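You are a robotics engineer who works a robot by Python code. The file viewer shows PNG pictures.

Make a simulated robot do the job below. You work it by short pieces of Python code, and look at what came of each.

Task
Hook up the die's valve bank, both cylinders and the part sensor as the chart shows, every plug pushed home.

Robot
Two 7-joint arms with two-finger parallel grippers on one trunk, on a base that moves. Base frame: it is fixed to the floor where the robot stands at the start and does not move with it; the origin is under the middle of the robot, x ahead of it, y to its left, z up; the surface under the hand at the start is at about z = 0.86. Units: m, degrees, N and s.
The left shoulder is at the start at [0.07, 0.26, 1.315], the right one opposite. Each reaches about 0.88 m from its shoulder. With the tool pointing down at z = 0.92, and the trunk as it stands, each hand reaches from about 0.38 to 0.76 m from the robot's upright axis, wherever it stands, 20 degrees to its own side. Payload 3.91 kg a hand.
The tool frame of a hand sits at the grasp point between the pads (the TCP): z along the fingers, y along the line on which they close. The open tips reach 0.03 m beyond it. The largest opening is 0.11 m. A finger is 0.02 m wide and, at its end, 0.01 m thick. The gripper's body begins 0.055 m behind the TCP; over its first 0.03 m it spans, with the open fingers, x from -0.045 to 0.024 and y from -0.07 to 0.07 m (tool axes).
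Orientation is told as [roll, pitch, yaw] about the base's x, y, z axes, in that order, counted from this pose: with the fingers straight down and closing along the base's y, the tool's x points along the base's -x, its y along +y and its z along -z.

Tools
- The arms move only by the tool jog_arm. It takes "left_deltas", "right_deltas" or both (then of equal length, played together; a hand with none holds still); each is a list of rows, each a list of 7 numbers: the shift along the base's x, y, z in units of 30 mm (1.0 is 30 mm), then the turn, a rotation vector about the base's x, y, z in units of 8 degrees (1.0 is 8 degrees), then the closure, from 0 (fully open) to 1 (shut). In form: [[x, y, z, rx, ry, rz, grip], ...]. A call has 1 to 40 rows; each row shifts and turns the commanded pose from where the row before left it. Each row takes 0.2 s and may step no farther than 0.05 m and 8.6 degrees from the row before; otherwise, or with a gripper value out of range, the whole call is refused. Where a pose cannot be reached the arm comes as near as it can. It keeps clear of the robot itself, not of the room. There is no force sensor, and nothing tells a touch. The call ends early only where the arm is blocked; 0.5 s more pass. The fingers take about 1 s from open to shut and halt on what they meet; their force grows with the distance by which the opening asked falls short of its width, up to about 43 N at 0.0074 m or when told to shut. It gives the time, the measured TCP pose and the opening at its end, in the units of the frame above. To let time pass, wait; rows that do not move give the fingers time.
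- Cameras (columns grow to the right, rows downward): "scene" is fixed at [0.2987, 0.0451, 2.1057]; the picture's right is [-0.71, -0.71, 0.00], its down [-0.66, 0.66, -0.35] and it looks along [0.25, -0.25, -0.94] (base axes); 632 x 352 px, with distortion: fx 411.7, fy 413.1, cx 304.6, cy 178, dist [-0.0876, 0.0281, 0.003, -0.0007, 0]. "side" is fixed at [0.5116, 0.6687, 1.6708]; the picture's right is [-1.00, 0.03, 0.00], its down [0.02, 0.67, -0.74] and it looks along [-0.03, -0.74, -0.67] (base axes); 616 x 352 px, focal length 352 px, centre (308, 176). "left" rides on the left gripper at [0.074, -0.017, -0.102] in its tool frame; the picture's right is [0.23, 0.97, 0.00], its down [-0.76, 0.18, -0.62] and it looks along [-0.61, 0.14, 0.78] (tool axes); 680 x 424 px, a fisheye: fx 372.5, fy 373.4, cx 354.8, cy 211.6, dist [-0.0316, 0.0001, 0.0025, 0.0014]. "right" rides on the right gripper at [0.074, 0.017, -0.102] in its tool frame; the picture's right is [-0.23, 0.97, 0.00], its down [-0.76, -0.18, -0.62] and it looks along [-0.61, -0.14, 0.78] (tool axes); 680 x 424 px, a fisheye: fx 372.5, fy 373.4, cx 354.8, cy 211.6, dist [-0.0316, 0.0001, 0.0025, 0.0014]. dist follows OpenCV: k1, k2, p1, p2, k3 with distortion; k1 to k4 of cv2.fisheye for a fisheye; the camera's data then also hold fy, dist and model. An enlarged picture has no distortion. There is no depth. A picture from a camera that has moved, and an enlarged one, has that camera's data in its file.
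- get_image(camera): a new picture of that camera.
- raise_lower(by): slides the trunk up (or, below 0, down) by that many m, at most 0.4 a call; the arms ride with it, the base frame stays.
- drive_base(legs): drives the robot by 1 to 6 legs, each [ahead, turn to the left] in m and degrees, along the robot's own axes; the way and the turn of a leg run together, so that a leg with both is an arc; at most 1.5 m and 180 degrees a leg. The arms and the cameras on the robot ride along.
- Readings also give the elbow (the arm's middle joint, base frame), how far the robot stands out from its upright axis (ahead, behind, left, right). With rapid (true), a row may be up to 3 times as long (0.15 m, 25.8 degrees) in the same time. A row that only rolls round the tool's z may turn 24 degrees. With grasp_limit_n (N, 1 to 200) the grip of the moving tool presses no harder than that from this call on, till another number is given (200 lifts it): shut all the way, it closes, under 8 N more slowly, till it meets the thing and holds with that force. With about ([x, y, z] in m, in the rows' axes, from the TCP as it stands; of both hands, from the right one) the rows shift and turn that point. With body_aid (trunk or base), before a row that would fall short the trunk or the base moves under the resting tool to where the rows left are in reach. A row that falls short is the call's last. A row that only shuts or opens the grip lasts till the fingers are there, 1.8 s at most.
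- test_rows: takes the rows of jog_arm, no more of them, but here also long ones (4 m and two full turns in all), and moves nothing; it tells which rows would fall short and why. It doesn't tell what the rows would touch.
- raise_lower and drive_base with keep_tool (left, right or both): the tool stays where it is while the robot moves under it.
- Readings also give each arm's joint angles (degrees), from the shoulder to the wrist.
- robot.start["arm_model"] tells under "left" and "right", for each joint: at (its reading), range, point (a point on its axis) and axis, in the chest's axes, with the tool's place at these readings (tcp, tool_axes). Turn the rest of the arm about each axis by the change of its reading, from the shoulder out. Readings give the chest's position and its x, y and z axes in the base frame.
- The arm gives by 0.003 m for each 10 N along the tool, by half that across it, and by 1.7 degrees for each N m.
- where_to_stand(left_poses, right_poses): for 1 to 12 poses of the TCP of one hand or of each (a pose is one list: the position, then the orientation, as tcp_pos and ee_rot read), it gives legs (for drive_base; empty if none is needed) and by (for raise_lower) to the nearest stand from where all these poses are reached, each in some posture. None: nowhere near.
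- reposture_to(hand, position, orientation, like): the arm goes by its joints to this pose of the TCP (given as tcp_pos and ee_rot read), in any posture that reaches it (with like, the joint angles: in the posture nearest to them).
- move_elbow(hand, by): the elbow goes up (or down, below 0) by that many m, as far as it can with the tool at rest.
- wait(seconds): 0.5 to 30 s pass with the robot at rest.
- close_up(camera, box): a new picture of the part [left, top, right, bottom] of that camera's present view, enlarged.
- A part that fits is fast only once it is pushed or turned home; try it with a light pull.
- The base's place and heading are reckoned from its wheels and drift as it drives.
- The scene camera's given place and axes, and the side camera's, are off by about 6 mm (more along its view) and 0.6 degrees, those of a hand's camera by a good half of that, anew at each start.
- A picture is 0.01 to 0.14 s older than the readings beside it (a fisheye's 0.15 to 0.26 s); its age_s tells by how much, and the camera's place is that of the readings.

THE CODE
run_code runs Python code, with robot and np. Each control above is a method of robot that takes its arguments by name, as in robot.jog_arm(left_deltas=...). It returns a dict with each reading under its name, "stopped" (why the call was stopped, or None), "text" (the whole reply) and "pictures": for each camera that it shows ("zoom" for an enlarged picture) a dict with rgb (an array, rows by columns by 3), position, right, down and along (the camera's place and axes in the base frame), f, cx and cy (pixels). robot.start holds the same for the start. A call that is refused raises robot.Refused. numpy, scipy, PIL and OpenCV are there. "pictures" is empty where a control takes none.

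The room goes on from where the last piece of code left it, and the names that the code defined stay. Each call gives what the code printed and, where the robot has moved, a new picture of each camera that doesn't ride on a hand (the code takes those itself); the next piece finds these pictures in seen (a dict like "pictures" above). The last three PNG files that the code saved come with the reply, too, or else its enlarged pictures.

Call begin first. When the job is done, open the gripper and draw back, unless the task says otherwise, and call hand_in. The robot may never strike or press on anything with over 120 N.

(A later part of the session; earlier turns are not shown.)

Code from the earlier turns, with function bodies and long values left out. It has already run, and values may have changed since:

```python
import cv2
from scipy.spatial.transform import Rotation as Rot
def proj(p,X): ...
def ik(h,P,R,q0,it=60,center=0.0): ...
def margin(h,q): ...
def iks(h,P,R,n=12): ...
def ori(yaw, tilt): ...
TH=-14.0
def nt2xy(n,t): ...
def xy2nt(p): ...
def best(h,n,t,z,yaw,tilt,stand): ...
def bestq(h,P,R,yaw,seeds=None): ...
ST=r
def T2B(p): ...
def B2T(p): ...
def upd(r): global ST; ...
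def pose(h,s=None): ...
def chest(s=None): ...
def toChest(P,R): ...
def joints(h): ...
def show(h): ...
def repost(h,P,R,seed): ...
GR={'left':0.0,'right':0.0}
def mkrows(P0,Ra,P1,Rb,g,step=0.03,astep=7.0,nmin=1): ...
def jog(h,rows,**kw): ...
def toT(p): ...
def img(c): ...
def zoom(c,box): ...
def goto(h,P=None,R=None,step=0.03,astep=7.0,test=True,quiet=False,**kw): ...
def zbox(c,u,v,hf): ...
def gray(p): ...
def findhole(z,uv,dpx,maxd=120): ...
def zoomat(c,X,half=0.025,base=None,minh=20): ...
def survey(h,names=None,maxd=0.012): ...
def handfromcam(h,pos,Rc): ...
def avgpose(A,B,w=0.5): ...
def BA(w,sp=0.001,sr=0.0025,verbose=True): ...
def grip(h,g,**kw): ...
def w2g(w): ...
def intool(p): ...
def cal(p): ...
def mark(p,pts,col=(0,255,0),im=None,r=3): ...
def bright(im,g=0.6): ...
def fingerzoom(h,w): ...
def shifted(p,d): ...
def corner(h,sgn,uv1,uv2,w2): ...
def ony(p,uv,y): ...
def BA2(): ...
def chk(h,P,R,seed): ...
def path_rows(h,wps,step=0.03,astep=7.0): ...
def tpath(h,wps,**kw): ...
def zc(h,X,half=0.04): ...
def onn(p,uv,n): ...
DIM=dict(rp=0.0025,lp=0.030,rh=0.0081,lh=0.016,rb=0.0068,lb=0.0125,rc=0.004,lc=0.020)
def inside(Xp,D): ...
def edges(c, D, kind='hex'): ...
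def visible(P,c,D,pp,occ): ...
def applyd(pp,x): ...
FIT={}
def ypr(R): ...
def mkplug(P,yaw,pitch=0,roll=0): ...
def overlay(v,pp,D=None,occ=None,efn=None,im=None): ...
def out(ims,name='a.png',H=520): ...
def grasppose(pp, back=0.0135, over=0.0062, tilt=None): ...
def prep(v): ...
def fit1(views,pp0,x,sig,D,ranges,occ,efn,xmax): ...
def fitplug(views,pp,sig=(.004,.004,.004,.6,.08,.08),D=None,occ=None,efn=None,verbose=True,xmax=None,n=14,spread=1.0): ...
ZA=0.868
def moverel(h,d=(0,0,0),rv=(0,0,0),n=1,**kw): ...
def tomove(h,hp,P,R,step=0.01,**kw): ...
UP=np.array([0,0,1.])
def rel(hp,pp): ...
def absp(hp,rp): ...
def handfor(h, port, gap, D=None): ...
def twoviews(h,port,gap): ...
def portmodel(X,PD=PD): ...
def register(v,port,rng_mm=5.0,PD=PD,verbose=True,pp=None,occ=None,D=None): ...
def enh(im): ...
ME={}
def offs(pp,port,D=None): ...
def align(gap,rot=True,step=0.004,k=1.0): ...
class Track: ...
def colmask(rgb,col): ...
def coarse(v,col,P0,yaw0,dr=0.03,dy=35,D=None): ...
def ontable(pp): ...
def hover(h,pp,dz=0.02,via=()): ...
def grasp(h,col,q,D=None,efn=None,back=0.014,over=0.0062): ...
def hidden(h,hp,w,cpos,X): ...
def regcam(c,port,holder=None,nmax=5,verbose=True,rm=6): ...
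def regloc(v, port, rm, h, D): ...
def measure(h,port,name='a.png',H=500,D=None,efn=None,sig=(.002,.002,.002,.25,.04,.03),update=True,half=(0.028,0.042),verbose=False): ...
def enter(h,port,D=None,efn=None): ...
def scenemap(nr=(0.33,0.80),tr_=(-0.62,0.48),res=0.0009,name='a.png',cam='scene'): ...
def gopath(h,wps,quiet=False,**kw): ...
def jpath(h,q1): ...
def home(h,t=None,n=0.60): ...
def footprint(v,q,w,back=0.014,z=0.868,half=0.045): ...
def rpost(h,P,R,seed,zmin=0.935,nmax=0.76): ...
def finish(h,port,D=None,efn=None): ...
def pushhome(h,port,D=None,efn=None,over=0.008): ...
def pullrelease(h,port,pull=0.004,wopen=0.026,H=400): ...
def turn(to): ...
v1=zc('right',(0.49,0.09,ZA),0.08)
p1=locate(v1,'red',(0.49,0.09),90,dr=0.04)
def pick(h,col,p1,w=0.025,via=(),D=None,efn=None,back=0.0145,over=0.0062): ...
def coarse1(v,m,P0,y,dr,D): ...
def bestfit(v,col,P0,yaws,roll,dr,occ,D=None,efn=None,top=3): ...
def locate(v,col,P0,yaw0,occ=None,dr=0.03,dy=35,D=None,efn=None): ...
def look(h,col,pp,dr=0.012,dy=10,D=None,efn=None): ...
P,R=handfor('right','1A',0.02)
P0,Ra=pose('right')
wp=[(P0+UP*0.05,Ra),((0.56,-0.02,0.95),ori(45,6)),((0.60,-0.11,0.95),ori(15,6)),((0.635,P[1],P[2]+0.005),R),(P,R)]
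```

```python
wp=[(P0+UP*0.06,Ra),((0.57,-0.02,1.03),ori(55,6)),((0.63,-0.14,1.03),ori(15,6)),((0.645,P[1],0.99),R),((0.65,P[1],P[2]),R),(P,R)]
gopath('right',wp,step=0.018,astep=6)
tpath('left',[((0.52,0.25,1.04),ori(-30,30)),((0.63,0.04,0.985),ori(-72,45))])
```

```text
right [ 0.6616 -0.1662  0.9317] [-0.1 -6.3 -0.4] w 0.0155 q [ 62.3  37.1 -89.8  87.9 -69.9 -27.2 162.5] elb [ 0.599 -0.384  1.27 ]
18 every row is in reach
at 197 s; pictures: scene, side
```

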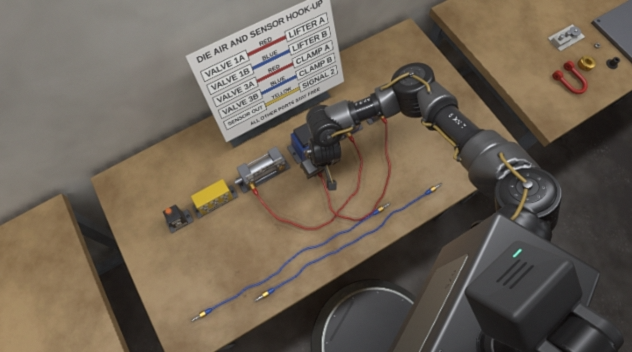

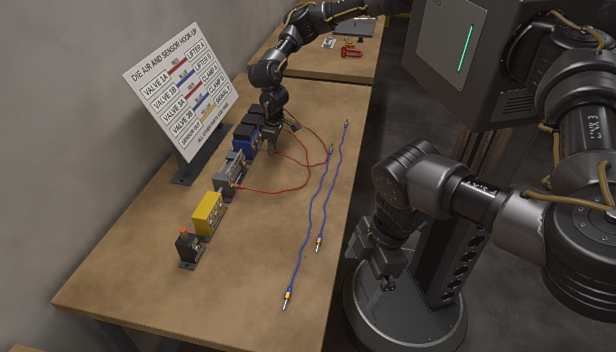

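```python
gopath('left',[((0.52,0.25,1.04),ori(-30,30)),((0.625,0.04,0.985),ori(-72,45))])
measure('right','1A',verbose=True); align(0.006); measure('right','1A')
```

```text
left [0.626  0.0406 0.9849] [  0.2 -45.2 -72.1] w 0.1099 q [  69.6    1.9 -105.1   54.6  -31.7   23.    50.9] elb [0.354 0.281 1.282]
regcam right ['CB', '2B', '3B'] d [ 0.9  2.2 -0.7] [0.01 0.   0.18] res 0.5
regcam left ['1A', '1B', '2A'] d [ 0.5 -0.8 -1.2] [0.05 0.02 0.14] res 0.5
1A gap 18.4 lat 3.18 up -0.39 | yaw err 0.5 pitch 0.6 | fit 0.71 [-15.3  -0.   24.4] CB2B3B 1A1B2A  r38:4.5/0.1mm l72:3.8/0.1mm
move [12.6 -2.9  0.9] [ 0.   0.6 -0.5]
1A gap 7.7 lat 1.00 up 0.99 | yaw err 0.0 pitch 0.2 | fit 0.63 [-15.5  -0.   24.5] CB2B3B 1A1B2A  r33:4.1/0.1mm l72:3.6/0.1mm
at 202 s; pictures: scene, side, a.png
```

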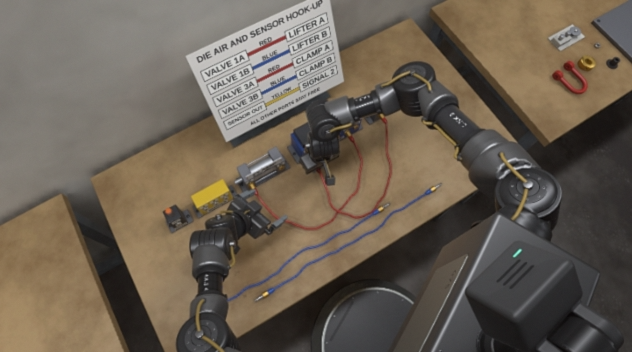

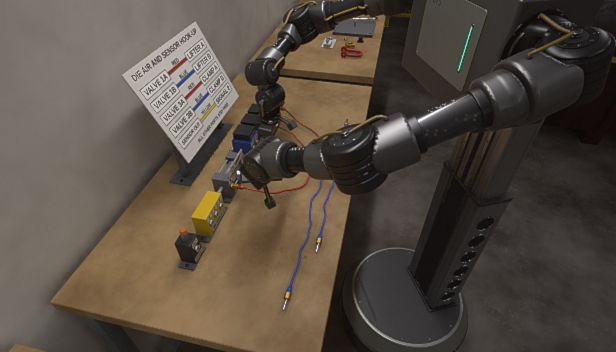

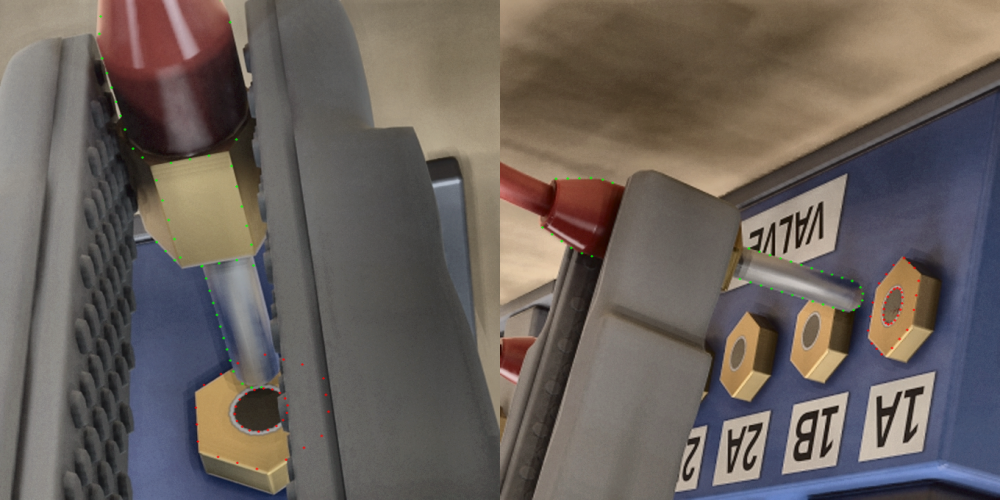

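```python
print(finish('right','1A'))
```

```text
move [ 4.7 -1.1 -1. ] [ 0.  0. -0.]
1A gap 4.1 lat -0.22 up -0.02 | yaw err -0.1 pitch 0.2 | fit 0.62 [-15.6  -0.1  24.6] 2ACB2B 1A1BCB  r27:4.0/0.1mm l69:3.5/0.0mm
move [12.1  0.   0. ] [0. 0. 0.]
1A gap -8.5 lat -0.20 up -0.23 | yaw err -0.1 pitch 0.2 | fit 0.67 [-15.4  -0.1  24.5] 2ACB2B 1ACB  r30:3.8/0.1mm l59:3.5/0.1mm
asked/reached depth ['25.8/21.4', '29.8/25.8', '32.8/28.7', '35.3/31.0', '37.8/31.1'] pitch -5.1
hand moved under pull -0.3 mm
True
at 214 s; pictures: scene, side, a.png, b.png
```

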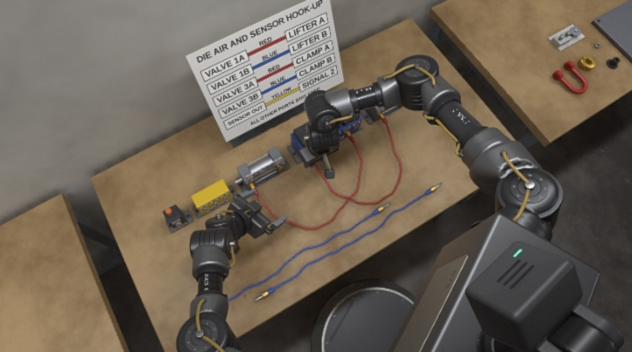

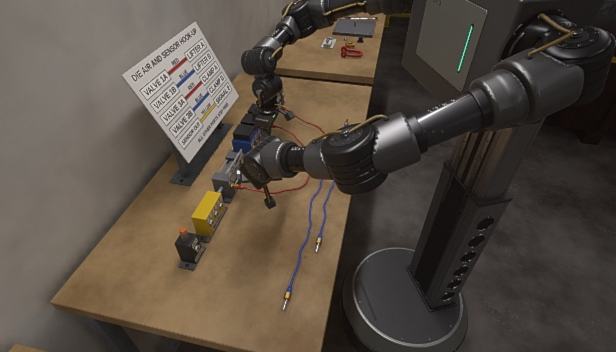

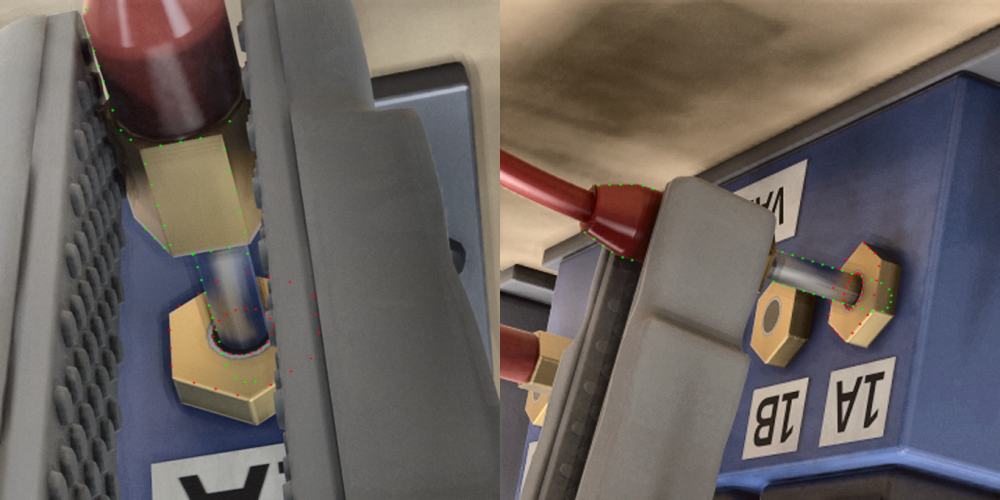

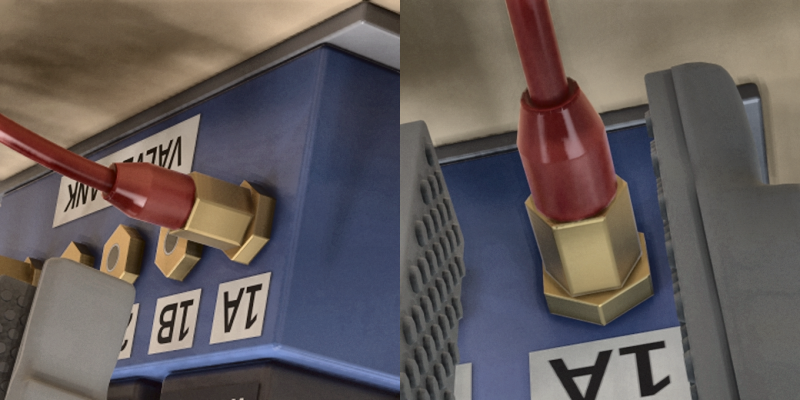

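```python
gopath('left',[((0.52,0.25,1.04),ori(-30,30)),((0.36,0.36,1.08),ori(10,15))])
gopath('right',[((0.66,-0.20,1.0),ori(5,10)),((0.52,-0.42,1.06),ori(20,15))])
scenemap()
for st in [(0.08,-0.12,0),(0.0,-0.12,0),(0.08,-0.12,15),(0.08,-0.12,-15),(0.04,-0.05,0)]:
    s=str(st)
    for P,y in [((0.467,-0.26,0.892),-90),((0.467,-0.26,0.93),-90),((0.43,-0.44,0.892),-90),((0.43,-0.44,0.93),-90),((0.71,-0.35,0.934),0),((0.707,-0.554,0.934),0)]:
        Rb=Rot.from_euler('z',st[2],degrees=True).as_matrix()
        q,e=ik('right',Rb.T@(np.array(P)-[st[0],st[1],1.42]),Rb.T@ori(y,6),[20,5,-20,80,0,-95,90 if y else 30],center=0.3)
        s+='  m%d(j%d) e%.3f'%(margin('right',q).min(),margin('right',q).argmin()+1,e)
    print(s)
```

```text
left [0.3573 0.3601 1.0797] [  0.2 -14.4  10.2] w 0.1099 q [  84.4   53.6 -101.3  122.8  -69.1  -22.8  140.5] elb [0.132 0.509 1.391]
right [ 0.5195 -0.4201  1.0606] [  0.  -15.   19.9] w 0.0261 q [ 61.8  93.3 -96.2 140.4 -52.7 -35.1 130.6] elb [ 0.424 -0.666  1.416]
(0.08, -0.12, 0)  m8(j6) e0.000  m1(j6) e0.000  m12(j6) e0.000  m4(j6) e0.000  m22(j2) e0.000  m29(j6) e0.000
(0.0, -0.12, 0)  m11(j6) e0.000  m5(j6) e0.000  m12(j6) e0.000  m5(j6) e0.000  m17(j4) e0.000  m18(j4) e0.020
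(0.08, -0.12, 15)  m8(j6) e0.000  m1(j6) e0.000  m14(j6) e0.000  m7(j6) e0.000  m17(j6) e0.000  m20(j6) e0.000
(0.08, -0.12, -15)  m11(j6) e0.000  m4(j6) e0.000  m12(j6) e0.000  m5(j6) e0.000  m12(j2) e0.000  m13(j4) e0.006
(0.04, -0.05, 0)  m10(j6) e0.000  m3(j6) e0.000  m13(j6) e0.000  m6(j6) e0.000  m29(j2) e0.000  m6(j4) e0.003
at 221 s; pictures: scene, side, a.png
```

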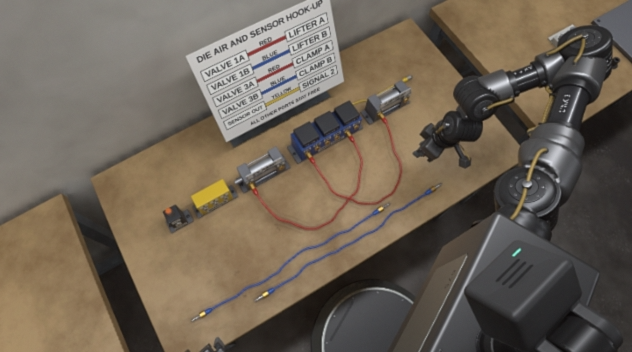

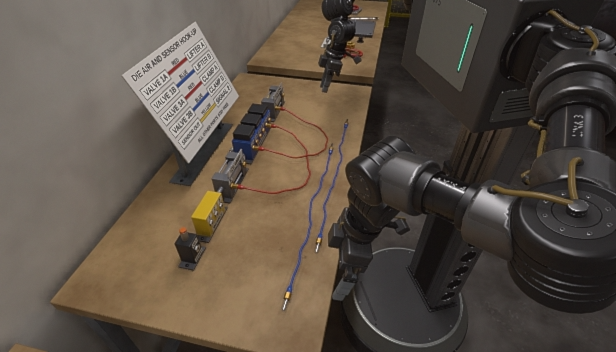

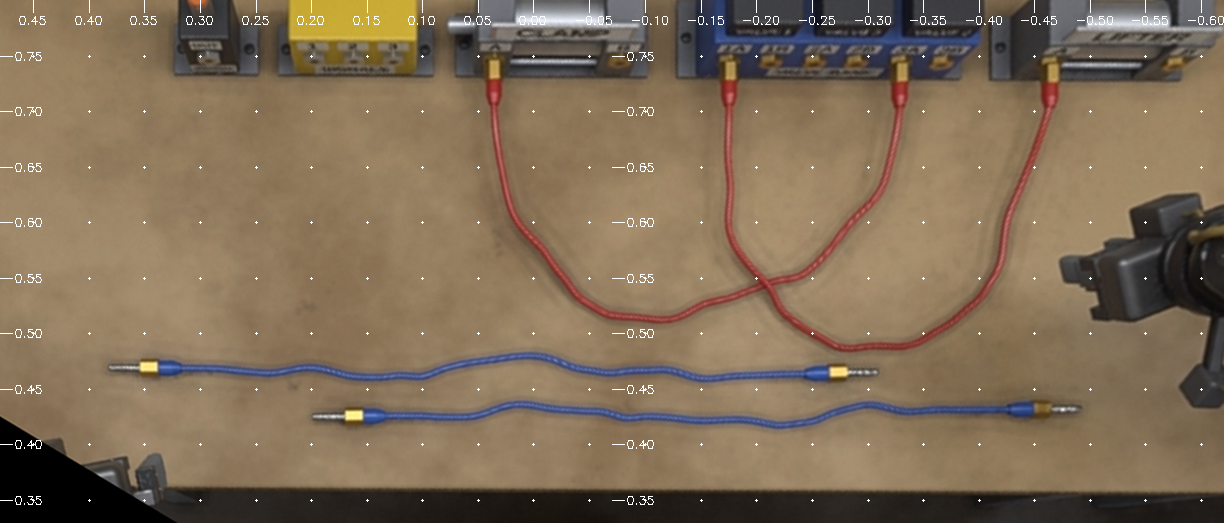

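```python
GR['left']=w2g(0.036)
gopath('left',[((0.44,0.35,1.02),ori(-40,10)),((0.47,0.345,0.935),ori(-90,0))])
v1=zc('left',(0.47,0.345,ZA),0.06)
p1=locate(v1,'blue',(0.47,0.353),90,dr=0.02,dy=10)
out([overlay(v1,p1)],H=400)
```

```text
left [0.4701 0.3448 0.9364] [ -0.5  -0.3 -90.2] w 0.036 q [  78.9   23.4 -120.1   74.   -54.3   -0.4   27.4] elb [0.289 0.407 1.34 ]
fit 0.40 (col 0.80) [0.4798 0.3468 0.8672] [90.76  0.04  7.74]
at 224 s; pictures: scene, side, a.png
```

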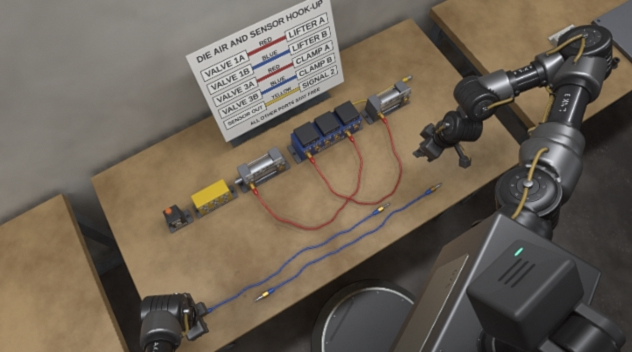

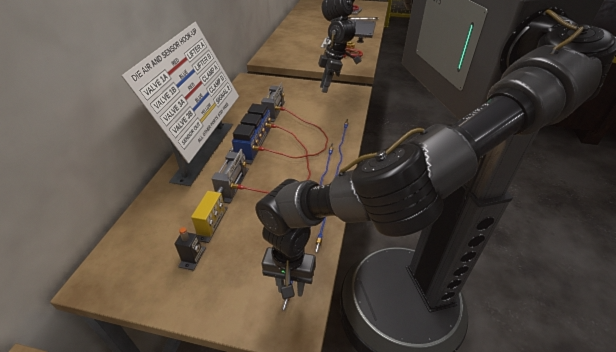

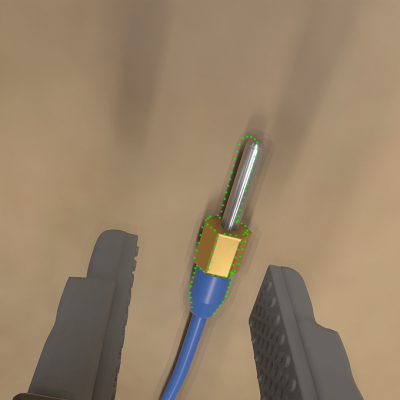

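```python
tomove('left',v1['hp'],np.array([0.4795,0.337,0.905]),ori(-89.5,0));moverel('left',(0,0,-0.0125),n=2)
w=grip('left',1.0);print(w)
if 0.012<w<0.018:
    moverel('left',(0,0,0.002));moverel('left',(0,0.06,0),n=6);moverel('left',(0,0,-0.002))
grip('left',w2g(0.036));moverel('left',(0,0,0.05),n=3)
gopath('left',[((0.42,0.36,1.05),ori(-20,12)),((0.36,0.36,1.08),ori(10,15))])
gopath('right',[((0.56,-0.25,1.06),ori(40,15))])
turn(0);show('left');show('right')
scenemap()
```

```text
0.0154
left [0.3605 0.36   1.081 ] [ -0.1 -14.8  10.1] w 0.0366 q [  84.    53.4 -100.4  122.2  -69.2  -22.6  139.8] elb [0.13  0.509 1.385]
right [ 0.5606 -0.25    1.0579] [  0.2 -14.9  40.1] w 0.0261 q [ 74.7  60.1 -97.2 136.1 -72.1 -32.6 146.3] elb [ 0.574 -0.518  1.362]
[0.0486, -0.136, -14.2] [ 0.0794 -0.1216  1.4201]
left [0.5415 0.1908 1.0809] [  0.  -14.7 -15.6] w 0.0366 q [  84.    53.2 -100.3  122.1  -69.3  -22.5  139.7] elb [0.397 0.422 1.387]
right [ 0.4574 -0.4455  1.0595] [  0.3 -14.9  14.6] w 0.0261 q [ 74.8  60.2 -97.1 136.2 -72.2 -32.5 146.4] elb [ 0.358 -0.693  1.359]
at 239 s; pictures: scene, side, a.png
```

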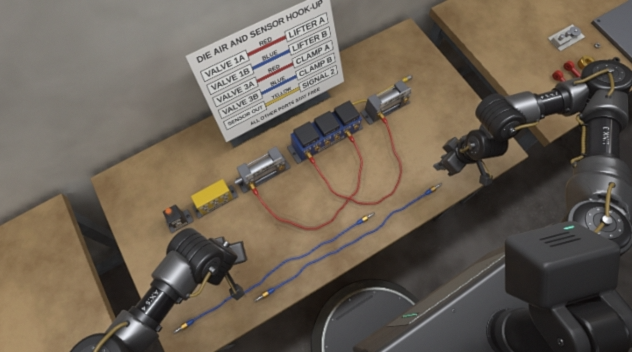

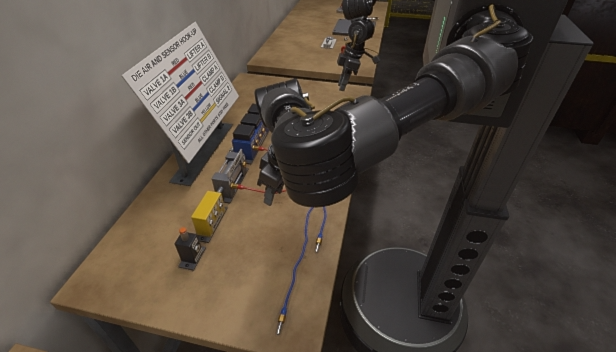

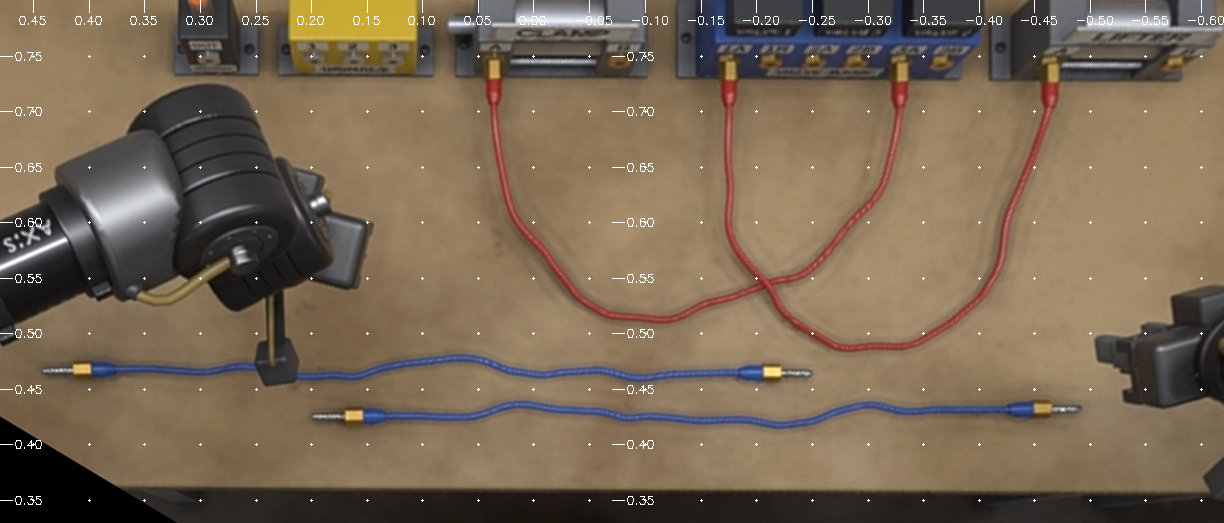

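```python
gopath('right',[((0.57,-0.42,1.04),ori(10,25))])
upd(robot.drive_base(legs=[[-0.12,0]]));print(ST['robot x, y, heading'],chest()[0])
home('right',-0.40,0.48)
GR['right']=w2g(0.03)
gopath('right',[((0.50,-0.30,0.96),ori(-30,20)),((0.475,-0.205,0.93),ori(-90,8))])
v1=zc('right',(0.473,-0.222,ZA),0.06)
p1=locate(v1,'blue',(0.473,-0.222),-90,dr=0.02,dy=10)
out([overlay(v1,p1)],H=400)
```

```text
right [ 0.5698 -0.4189  1.0393] [ -0.3 -25.1   9.9] w 0.0261 q [ 70.7  52.7 -93.4 118.3 -60.3 -38.7 135. ] elb [ 0.39  -0.664  1.337]
[-0.072, -0.1055, -14.2] [-0.0378 -0.1207  1.4214]
joint path tip range [ 0.464 -0.418  0.995] [ 0.598 -0.187  1.183]
right [ 0.479  -0.3994  1.0211] [ -0.1 -35.   -0. ] w 0.0261 q [  5.4  -5.8  13.4 115.7 -20.9 -85.3   6.3] elb [ 0.092 -0.351  1.047]
right [ 0.4767 -0.2058  0.9284] [ -0.1  -8.1 -89.9] w 0.0303 q [  25.8   -3.9  -37.9   75.9   24.9 -105.   101. ] elb [ 0.216 -0.337  1.096]
fit 0.68 (col 0.97) [ 0.469  -0.2201  0.8683] [-91.13  -0.06  -3.  ]
at 249 s; pictures: scene, side, a.png
```

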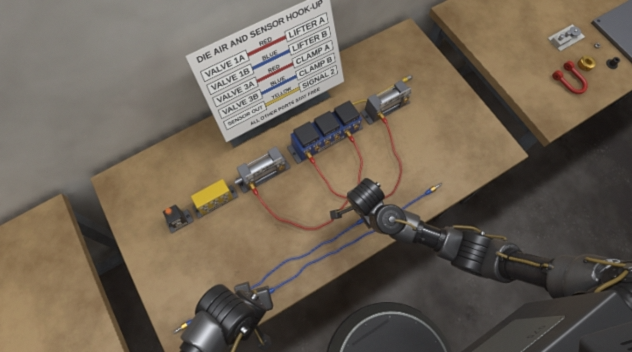

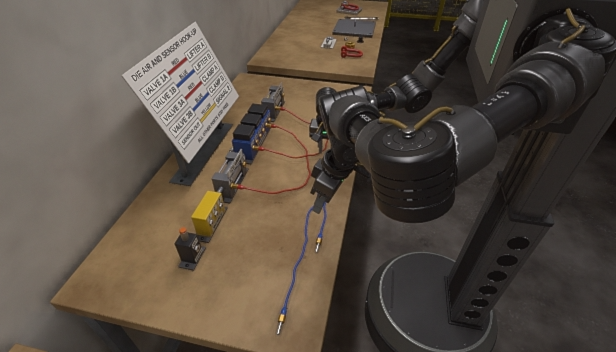

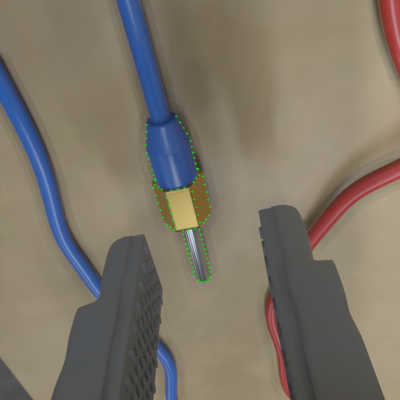

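```python
p=pick('right','blue',p1,w=0.028)
P0,Ra=pose('right')
gopath('right',[(P0+UP*0.035,Ra),((0.49,-0.26,0.95),ori(-55,8)),((0.51,-0.35,0.975),ori(-5,10))],step=0.015,astep=6)
upd(robot.drive_base(legs=[[0.12,0]]));print(ST['robot x, y, heading'],chest()[0]);show('right');show('left')
```

```text
right [ 0.4696 -0.2026  0.9158] [  0.4  -5.9 -91.3] w 0.0277 q [  23.7   -4.4  -36.3   76.4   25.8 -102.7  100.7] elb [ 0.203 -0.333  1.088]
fit 0.63 (col 0.98) [ 0.4692 -0.2206  0.8676] [-90.41   0.05   5.73] in tool [-11.9  -0.5  50.4]
fit 0.71 (col 0.96) [ 0.4679 -0.2185  0.8663] [-90.9   -0.38  -1.03] in tool [-11.6  -0.3  42.2]
fit 0.72 (col 0.92) [ 0.4687 -0.2192  0.8679] [-91.79  -0.23   0.37] in tool [-14.6   0.4  25.1]
residual [ 0.7 -0.1  0.3]
width 0.0153
fit 0.73 pos [ 0.469  -0.2199  0.8691] ypr [-90.73  -0.24   0.86] sd [0.09 0.42 0.43] [0.8 0.4 0.1]
hold [-15.2   0.3  24.5]
right [ 0.5081 -0.3494  0.9764] [ 0.  -9.8 -4.8] w 0.0153 q [  18.7   -1.6   -1.6   93.8   -9.8 -103.    16.1] elb [ 0.179 -0.367  1.073]
[0.0519, -0.1337, -14.1] [ 0.0768 -0.1205  1.4233]
right [ 0.6274 -0.3496  0.9767] [-0.  -9.9 -5. ] w 0.0153 q [  18.7   -1.6   -1.6   93.7   -9.8 -102.9   16.2] elb [ 0.3   -0.37   1.074]
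left [0.54   0.1895 1.0807] [ -0.1 -14.8 -15.6] w 0.0366 q [  83.8   53.2 -100.4  121.9  -69.   -22.7  139.5] elb [0.399 0.424 1.386]
at 259 s; pictures: scene, side, a.png
```

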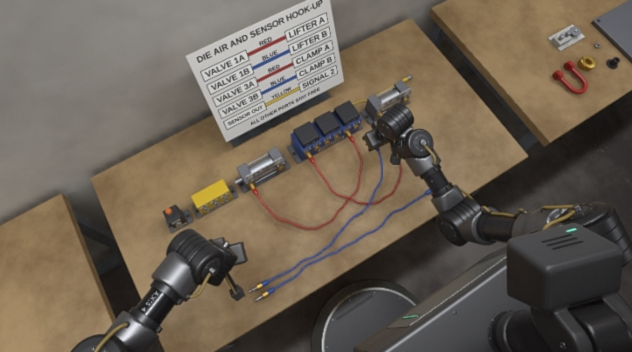

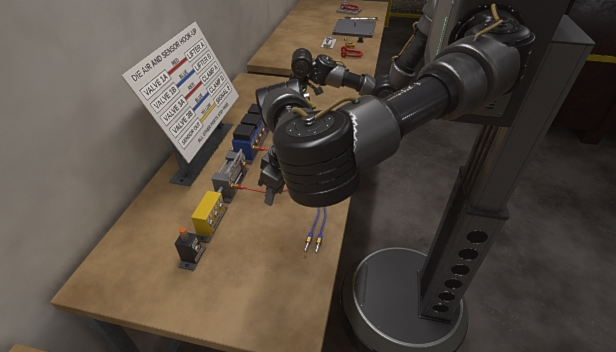

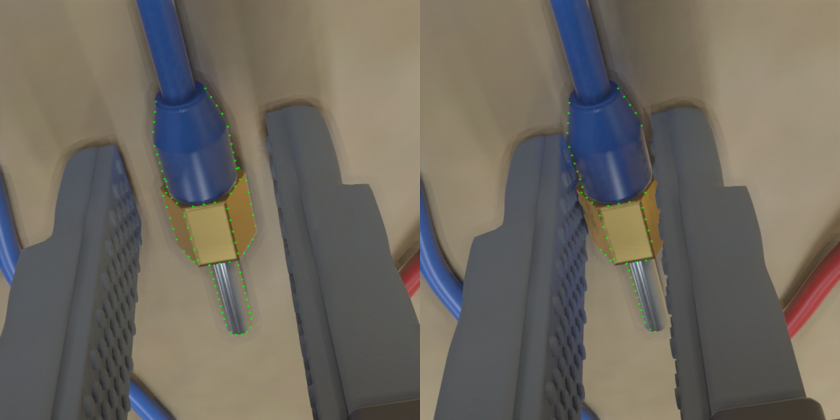

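```python
P,R=handfor('right','3B',0.022)
gopath('right',[((0.645,P[1],0.955),R),((0.65,P[1],P[2]),R),(P,R)],step=0.012)
GR['left']=0.0
gopath('left',[((0.60,0.0,1.05),ori(-55,35)),((0.625,-0.18,1.03),ori(-72,38))])
measure('right','3B',verbose=True); align(0.006); measure('right','3B')
```

```text
right [ 0.6567 -0.3501  0.9337] [-0.2 -6.2 -1.4] w 0.0153 q [ 23.7  -1.2  -1.3  78.4 -10.4 -96.   13.3] elb [ 0.331 -0.371  1.088]
left [ 0.6248 -0.1824  1.0315] [ -0.1 -38.  -72.1] w 0.1095 q [ 71.3  12.5 -97.   84.5 -37.9 -12.8  78.6] elb [0.502 0.19  1.299]
regcam right ['2B', '2A', '1B'] d [-0.1 -0.8 -0.9] [-0.03  0.02 -0.01] res 0.1
regcam left ['3B', '2B', '2A'] d [ 0.6  0.  -0.6] [ 0.05 -0.    0.02] res 0.2
3B gap 20.3 lat -1.24 up -1.76 | yaw err -1.0 pitch 0.1 | fit 0.66 [-16.1  -0.3  25.7] 2B2A1B 3B2B2A  r17:4.8/0.3mm l72:4.4/0.1mm
move [14.4  0.1  1.9] [0.  0.1 1. ]
3B gap 7.6 lat 0.24 up 0.01 | yaw err 0.2 pitch 0.0 | fit 0.63 [-16.1  -0.2  25.6] 2B2ALB 3B2B2A  r31:4.3/0.1mm l72:4.3/0.1mm
at 265 s; pictures: scene, side, a.png
```

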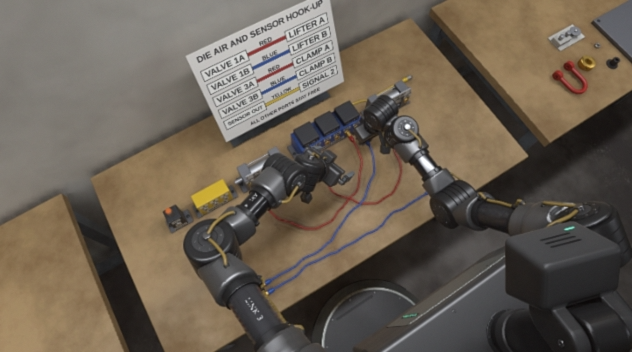

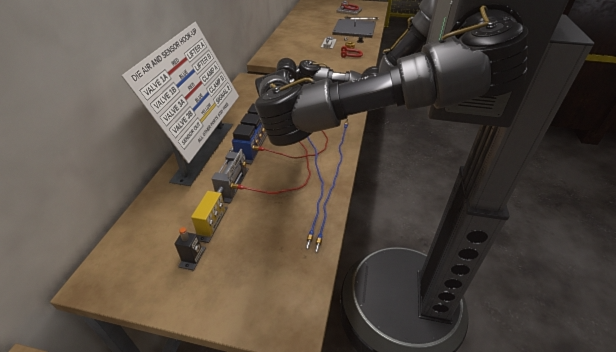

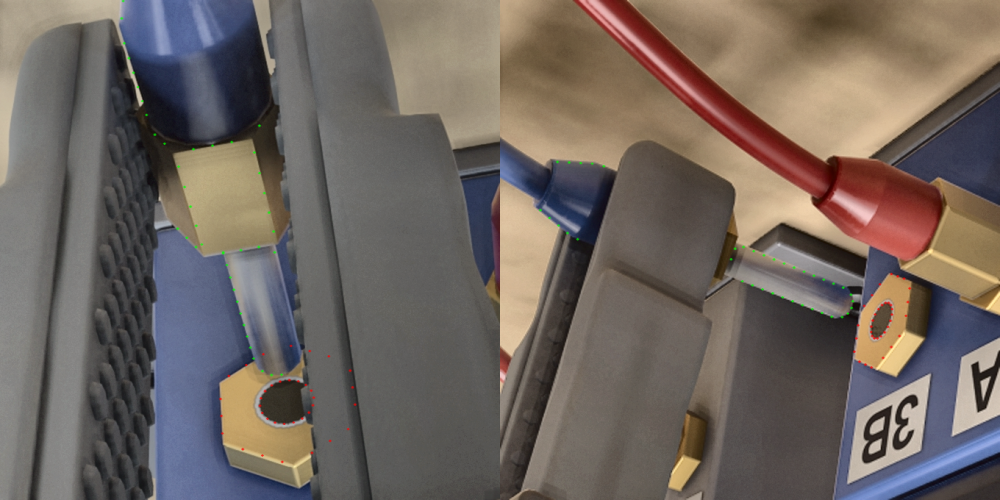

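```python
def finish(h,port,D=None,efn=None,wopen=0.024):
    ok=enter(h,port,D,efn) and pushhome(h,port,D,efn) and pullrelease(h,port,wopen=wopen)
    if ok:
        import os; os.remove('a.png')
    return ok
print(finish('right','3B'))
```

```text
move [ 4.6 -0.3 -0. ] [ 0.  0. -0.]
3B gap 4.1 lat 0.31 up -0.30 | yaw err 0.2 pitch 0.0 | fit 0.64 [-16.1  -0.2  25.6] 2B2ALB 3B2B2A  r30:4.2/0.0mm l69:4.1/0.0mm
move [12.1 -0.5  0.3] [ 0.  0. -0.]
3B gap -9.6 lat -0.19 up 0.08 | yaw err 0.2 pitch 0.0 | fit 0.60 [-16.   -0.2  25.5] 2B2ALB 3B2B2A  r29:4.0/0.1mm l58:3.8/0.0mm
asked/reached depth ['25.8/20.0', '29.8/25.8', '32.8/29.9', '35.3/30.1', '37.8/30.2'] pitch -5.3
hand moved under pull -0.5 mm
True
at 276 s; pictures: scene, side, b.png
```

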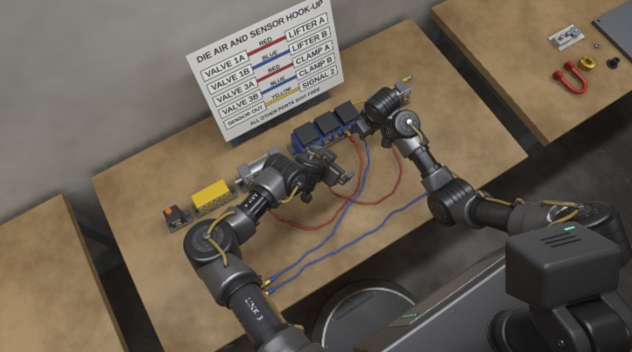

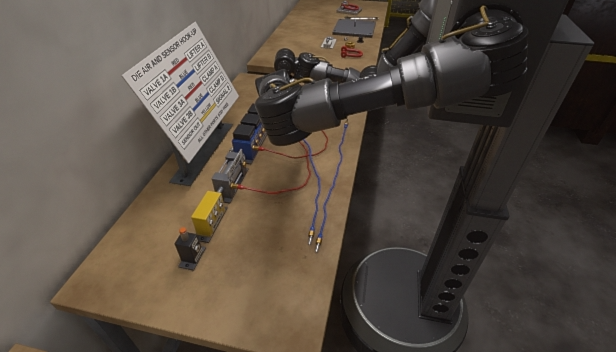

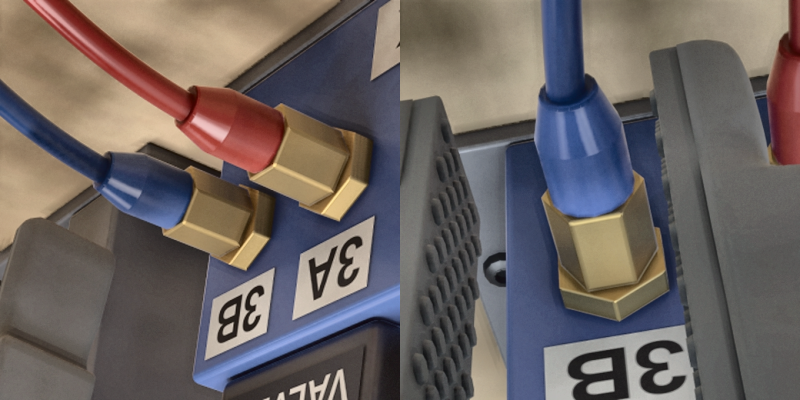

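```python
GR['right']=w2g(0.032)
gopath('right',[((0.56,-0.42,0.96),ori(-20,10)),((0.47,-0.45,0.935),ori(-65,8)),((0.436,-0.445,0.925),ori(-90,6))],step=0.02)
v1=zc('right',(0.436,-0.464,ZA),0.06)
p1=locate(v1,'blue',(0.436,-0.464),-90,dr=0.02,dy=10)
out([overlay(v1,p1)],H=400)
assert FIT['score']>0.45
p=pick('right','blue',p1,w=0.03)
```

```text
right [ 0.4361 -0.4446  0.9264] [  0.3  -6.1 -90. ] w 0.0323 q [  -6.9   10.8   -4.4  115.4   13.  -108.3   83.3] elb [ 0.135 -0.449  1.046]
fit 0.66 (col 0.97) [ 0.4297 -0.4604  0.8686] [-91.74   0.3   -2.24] 
right [ 0.4315 -0.4439  0.915 ] [ -0.1  -5.9 -91.5] w 0.0304 q [  -7.7   10.4   -4.3  114.4   13.6 -107.1   84. ] elb [ 0.128 -0.446  1.045]
fit 0.73 (col 0.99) [ 0.4329 -0.4609  0.8687] [-90.09  -0.16  -0.53] in tool [-10.8   1.8  48.6]
fit 0.67 (col 0.97) [ 0.434  -0.461   0.8696] [-89.98  -0.25  -0.06] in tool [-14.    0.5  38.6]
fit 0.66 (col 0.92) [ 0.4329 -0.4613  0.8681] [-90.25  -0.38  -0.01] in tool [-14.5  -0.2  24.8]
residual [ 0.  -0.1  0.5]
width 0.0156
fit 0.64 pos [ 0.4332 -0.4602  0.8687] ypr [-88.8   -0.59   5.12] sd [0.09 0.41 0.43] [0.9 0.4 0.2]
hold [-14.6   0.5  24.2]
at 284 s; pictures: scene, side, a.png
```

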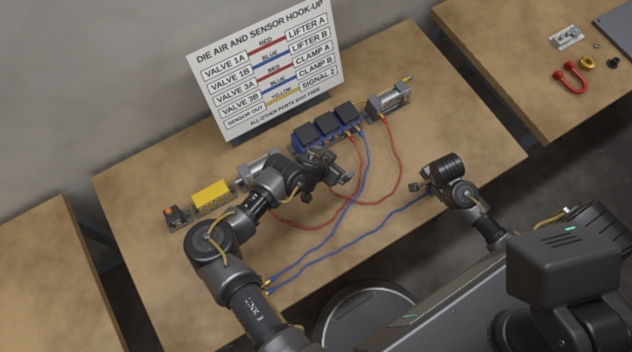

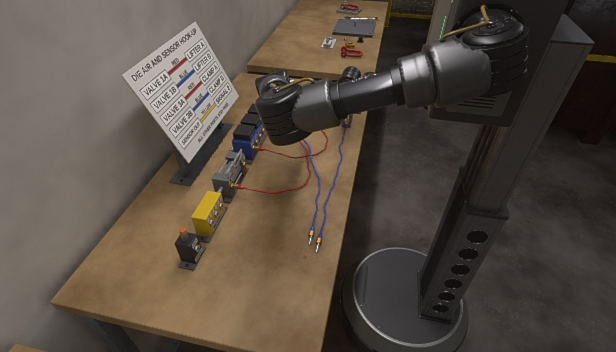

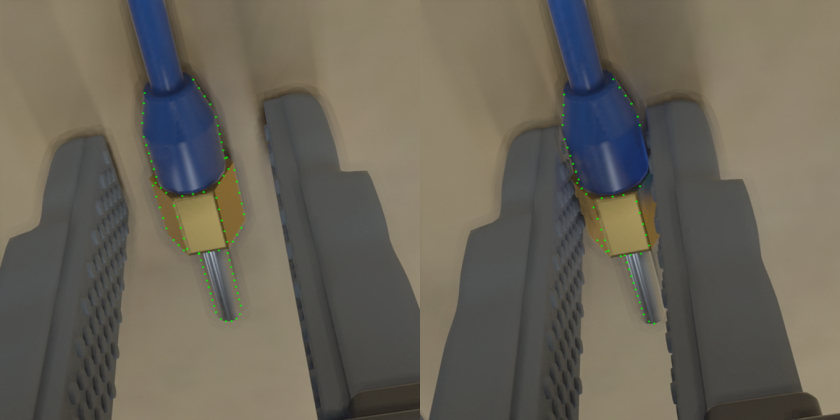

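```python
P0,Ra=pose('right');P,R=handfor('right','LB',0.022)
gopath('right',[(P0+UP*0.025,Ra),((0.44,-0.61,0.925),ori(-85,6)),((0.54,-0.59,0.935),ori(-30,6)),((0.63,P[1],P[2]),R),(P,R)],step=0.018,astep=6)
gopath('left',[((0.62,-0.31,1.0),ori(-73,46))])
measure('right','LB',verbose=True); align(0.006); measure('right','LB')
```

```text
right [ 0.6557 -0.5523  0.9313] [ 0.3 -6.8 -1.8] w 0.0156 q [ 26.9   8.   22.3  71.1 -13.1 -92.8  -8.7] elb [ 0.344 -0.443  1.1  ]
left [ 0.622  -0.3091  0.9972] [  0. -46. -73.] w 0.1095 q [ 64.   -3.9 -97.7  64.3 -26.5 -10.1  70.9] elb [0.481 0.084 1.253]
regcam right [] d [0. 0. 0.] [0. 0. 0.] res -1.0
regcam left ['LB'] d [-0.1 -0.1  0.1] [-0.01  0.   -0.01] res 0.0
LB gap 21.1 lat -2.04 up -2.28 | yaw err -1.6 pitch 0.3 | fit 0.68 [-15.3  -0.3  25.2]  LB  r16:4.4/1.2mm l72:3.6/0.2mm
move [15.2  0.4  2.6] [0.  0.3 1.7]
LB gap 6.1 lat -0.90 up 0.75 | yaw err -0.2 pitch 0.1 | fit 0.67 [-14.5  -0.2  24.6]  LB  r23:4.0/1.0mm l72:3.6/0.0mm
at 293 s; pictures: scene, side, a.png
```

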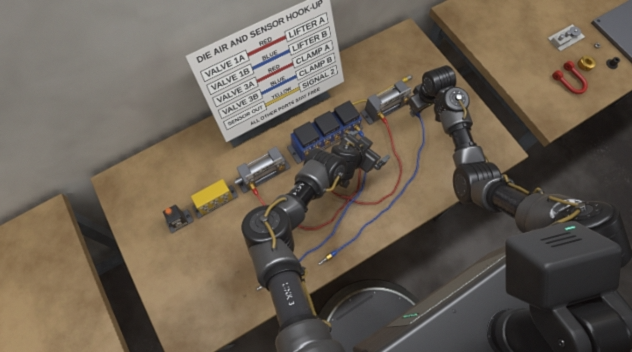

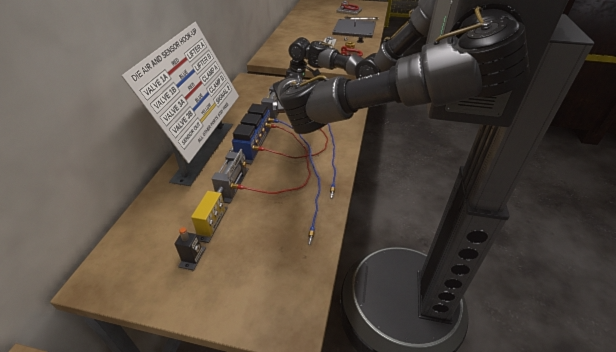

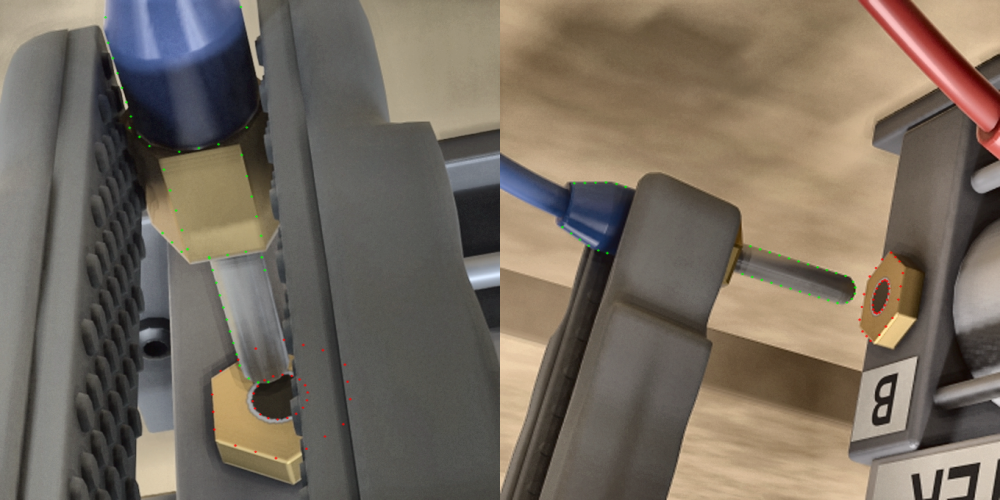

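```python
print(finish('right','LB',wopen=0.028))
```

```text
move [ 3.1  0.9 -0.7] [0. 0. 0.]
LB gap 3.4 lat 1.29 up -0.29 | yaw err -0.1 pitch -0.1 | fit 0.68 [-14.5  -0.1  24.4]  LB  r37:4.0/0.4mm l66:3.5/0.0mm
move [ 1.4 -1.3  0.3] [-0. -0.  0.]
LB gap 1.9 lat 1.24 up -0.12 | yaw err -0.2 pitch 0.2 | fit 0.63 [-14.4  -0.1  24.4]  LB  r22:3.8/2.4mm l57:3.5/0.0mm
move [-0.1 -1.2  0.1] [0. 0. 0.]
LB gap 1.1 lat -0.11 up -0.17 | yaw err -0.2 pitch -0.1 | fit 0.66 [-15.   -0.2  24.8]  LB  r24:4.1/0.9mm l60:3.5/0.0mm
move [ 9.1 -0.   0.2] [-0. -0.  0.]
LB gap -6.9 lat -0.45 up -0.18 | yaw err -0.1 pitch -0.1 | fit 0.60 [-14.7  -0.2  24.7]  LB  r30:3.8/0.7mm l59:3.4/0.0mm
asked/reached depth ['25.8/22.4', '29.8/25.7', '32.8/28.9', '35.3/29.5', '37.8/29.6'] pitch -5.7
hand moved under pull -0.5 mm
True
at 305 s; pictures: scene, side, b.png
```

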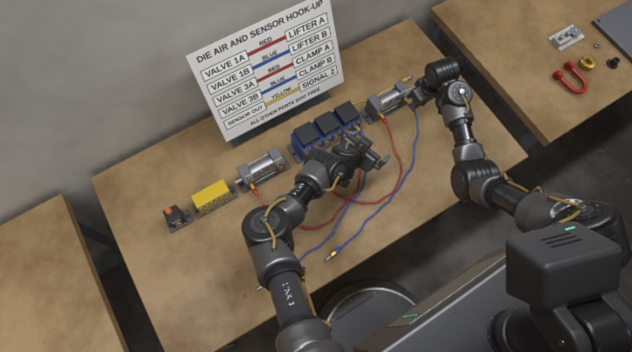

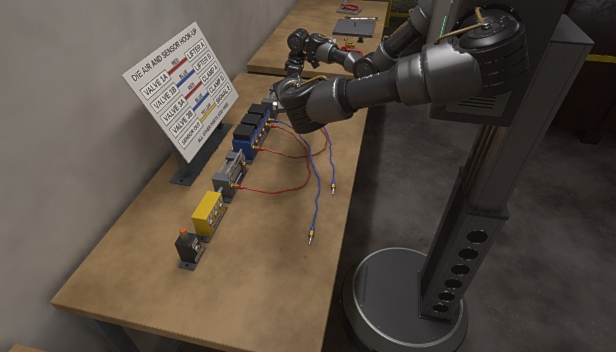

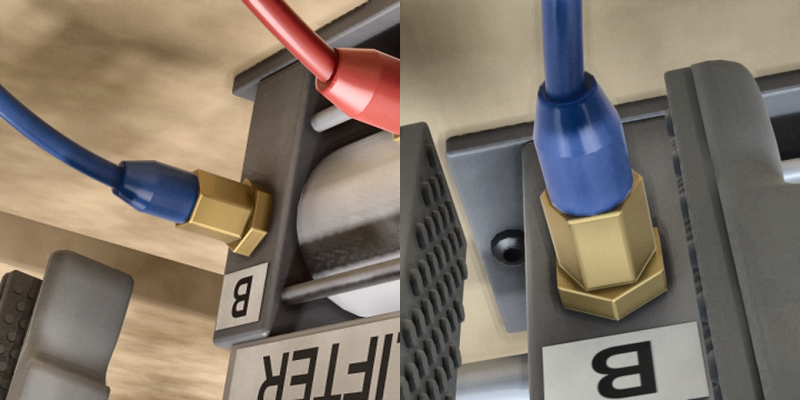

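```python
gopath('left',[((0.58,0.02,1.05),ori(-45,35)),((0.50,0.22,1.08),ori(0,15))])
gopath('right',[((0.62,-0.50,0.99),ori(0,25)),((0.59,-0.42,1.03),ori(0,35))])
rpost('right',(0.52,-0.40,1.05),ori(30,15),[70,50,-85,105,-60,-20,110])
turn(24)
scenemap()
for P,y in [((0.465,0.125,0.892),85),((0.465,0.125,0.95),85),((0.66,-0.074,0.934),0),((0.715,-0.074,0.934),0),((0.43,-0.06,0.892),85),((0.66,-0.2,0.934),0)]:
    chk('right',P,ori(y,6),[65,20,-95,85,-65,-22,100 if y else 150])
```

```text
left [0.5005 0.2202 1.0812] [  0.2 -14.8   0.1] w 0.1095 q [  83.6   57.3 -102.6  129.8  -73.2  -28.1  159.8] elb [0.376 0.442 1.395]
right [ 0.588  -0.4202  1.0324] [  0.2 -35.    0. ] w 0.0283 q [  5.4  -9.   15.1 118.9  -1.6 -88.1 -16. ] elb [ 0.216 -0.331  1.051]
ik [ 77.  51. -99. 123. -65. -26. 126.] 0.0
joint path tip range [ 0.527 -0.42   1.008] [ 0.726 -0.125  1.263]
right [ 0.5208 -0.4001  1.0493] [  0.1 -15.2  29.7] w 0.0283 q [ 75.9  51.7 -96.4 123.3 -67.1 -26.3 126.1] elb [ 0.399 -0.658  1.352]
[0.0454, -0.1342, 10.0] [ 0.0783 -0.118   1.4198]
right [0.465 0.125 0.892] [ 0. -6. 85.] q [ 57.  -7. -91.  61. -68. -30.  90.] err 0.0000 m 16.0 elb [ 0.5  -0.13  1.21]
right [0.465 0.125 0.95 ] [ 0. -6. 85.] q [  69.   -7. -102.   73.  -69.  -20.  107.] err 0.0000 m 15.0 elb [ 0.53 -0.12  1.28]
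right [ 0.66  -0.074  0.934] [ 0. -6.  0.] q [ 60.  22. -80.  73. -77. -31. 159.] err 0.0000 m 7.0 elb [ 0.58 -0.3   1.24]
right [ 0.715 -0.074  0.934] [ 0. -6.  0.] q [ 58.  18. -67.  55. -76. -35. 140.] err 0.0000 m 8.0 elb [ 0.58 -0.28  1.24]
right [ 0.43  -0.06   0.892] [ 0. -6. 85.] q [  57.   17. -105.  105.  -67.  -38.  111.] err 0.0000 m 17.0 elb [ 0.56 -0.28  1.21]
right [ 0.66  -0.2    0.934] [ 0. -6.  0.] q [ 58.  40. -83.  89. -72. -29. 157.] err 0.0000 m 12.0 elb [ 0.58 -0.42  1.26]
at 318 s; pictures: scene, side, a.png
```

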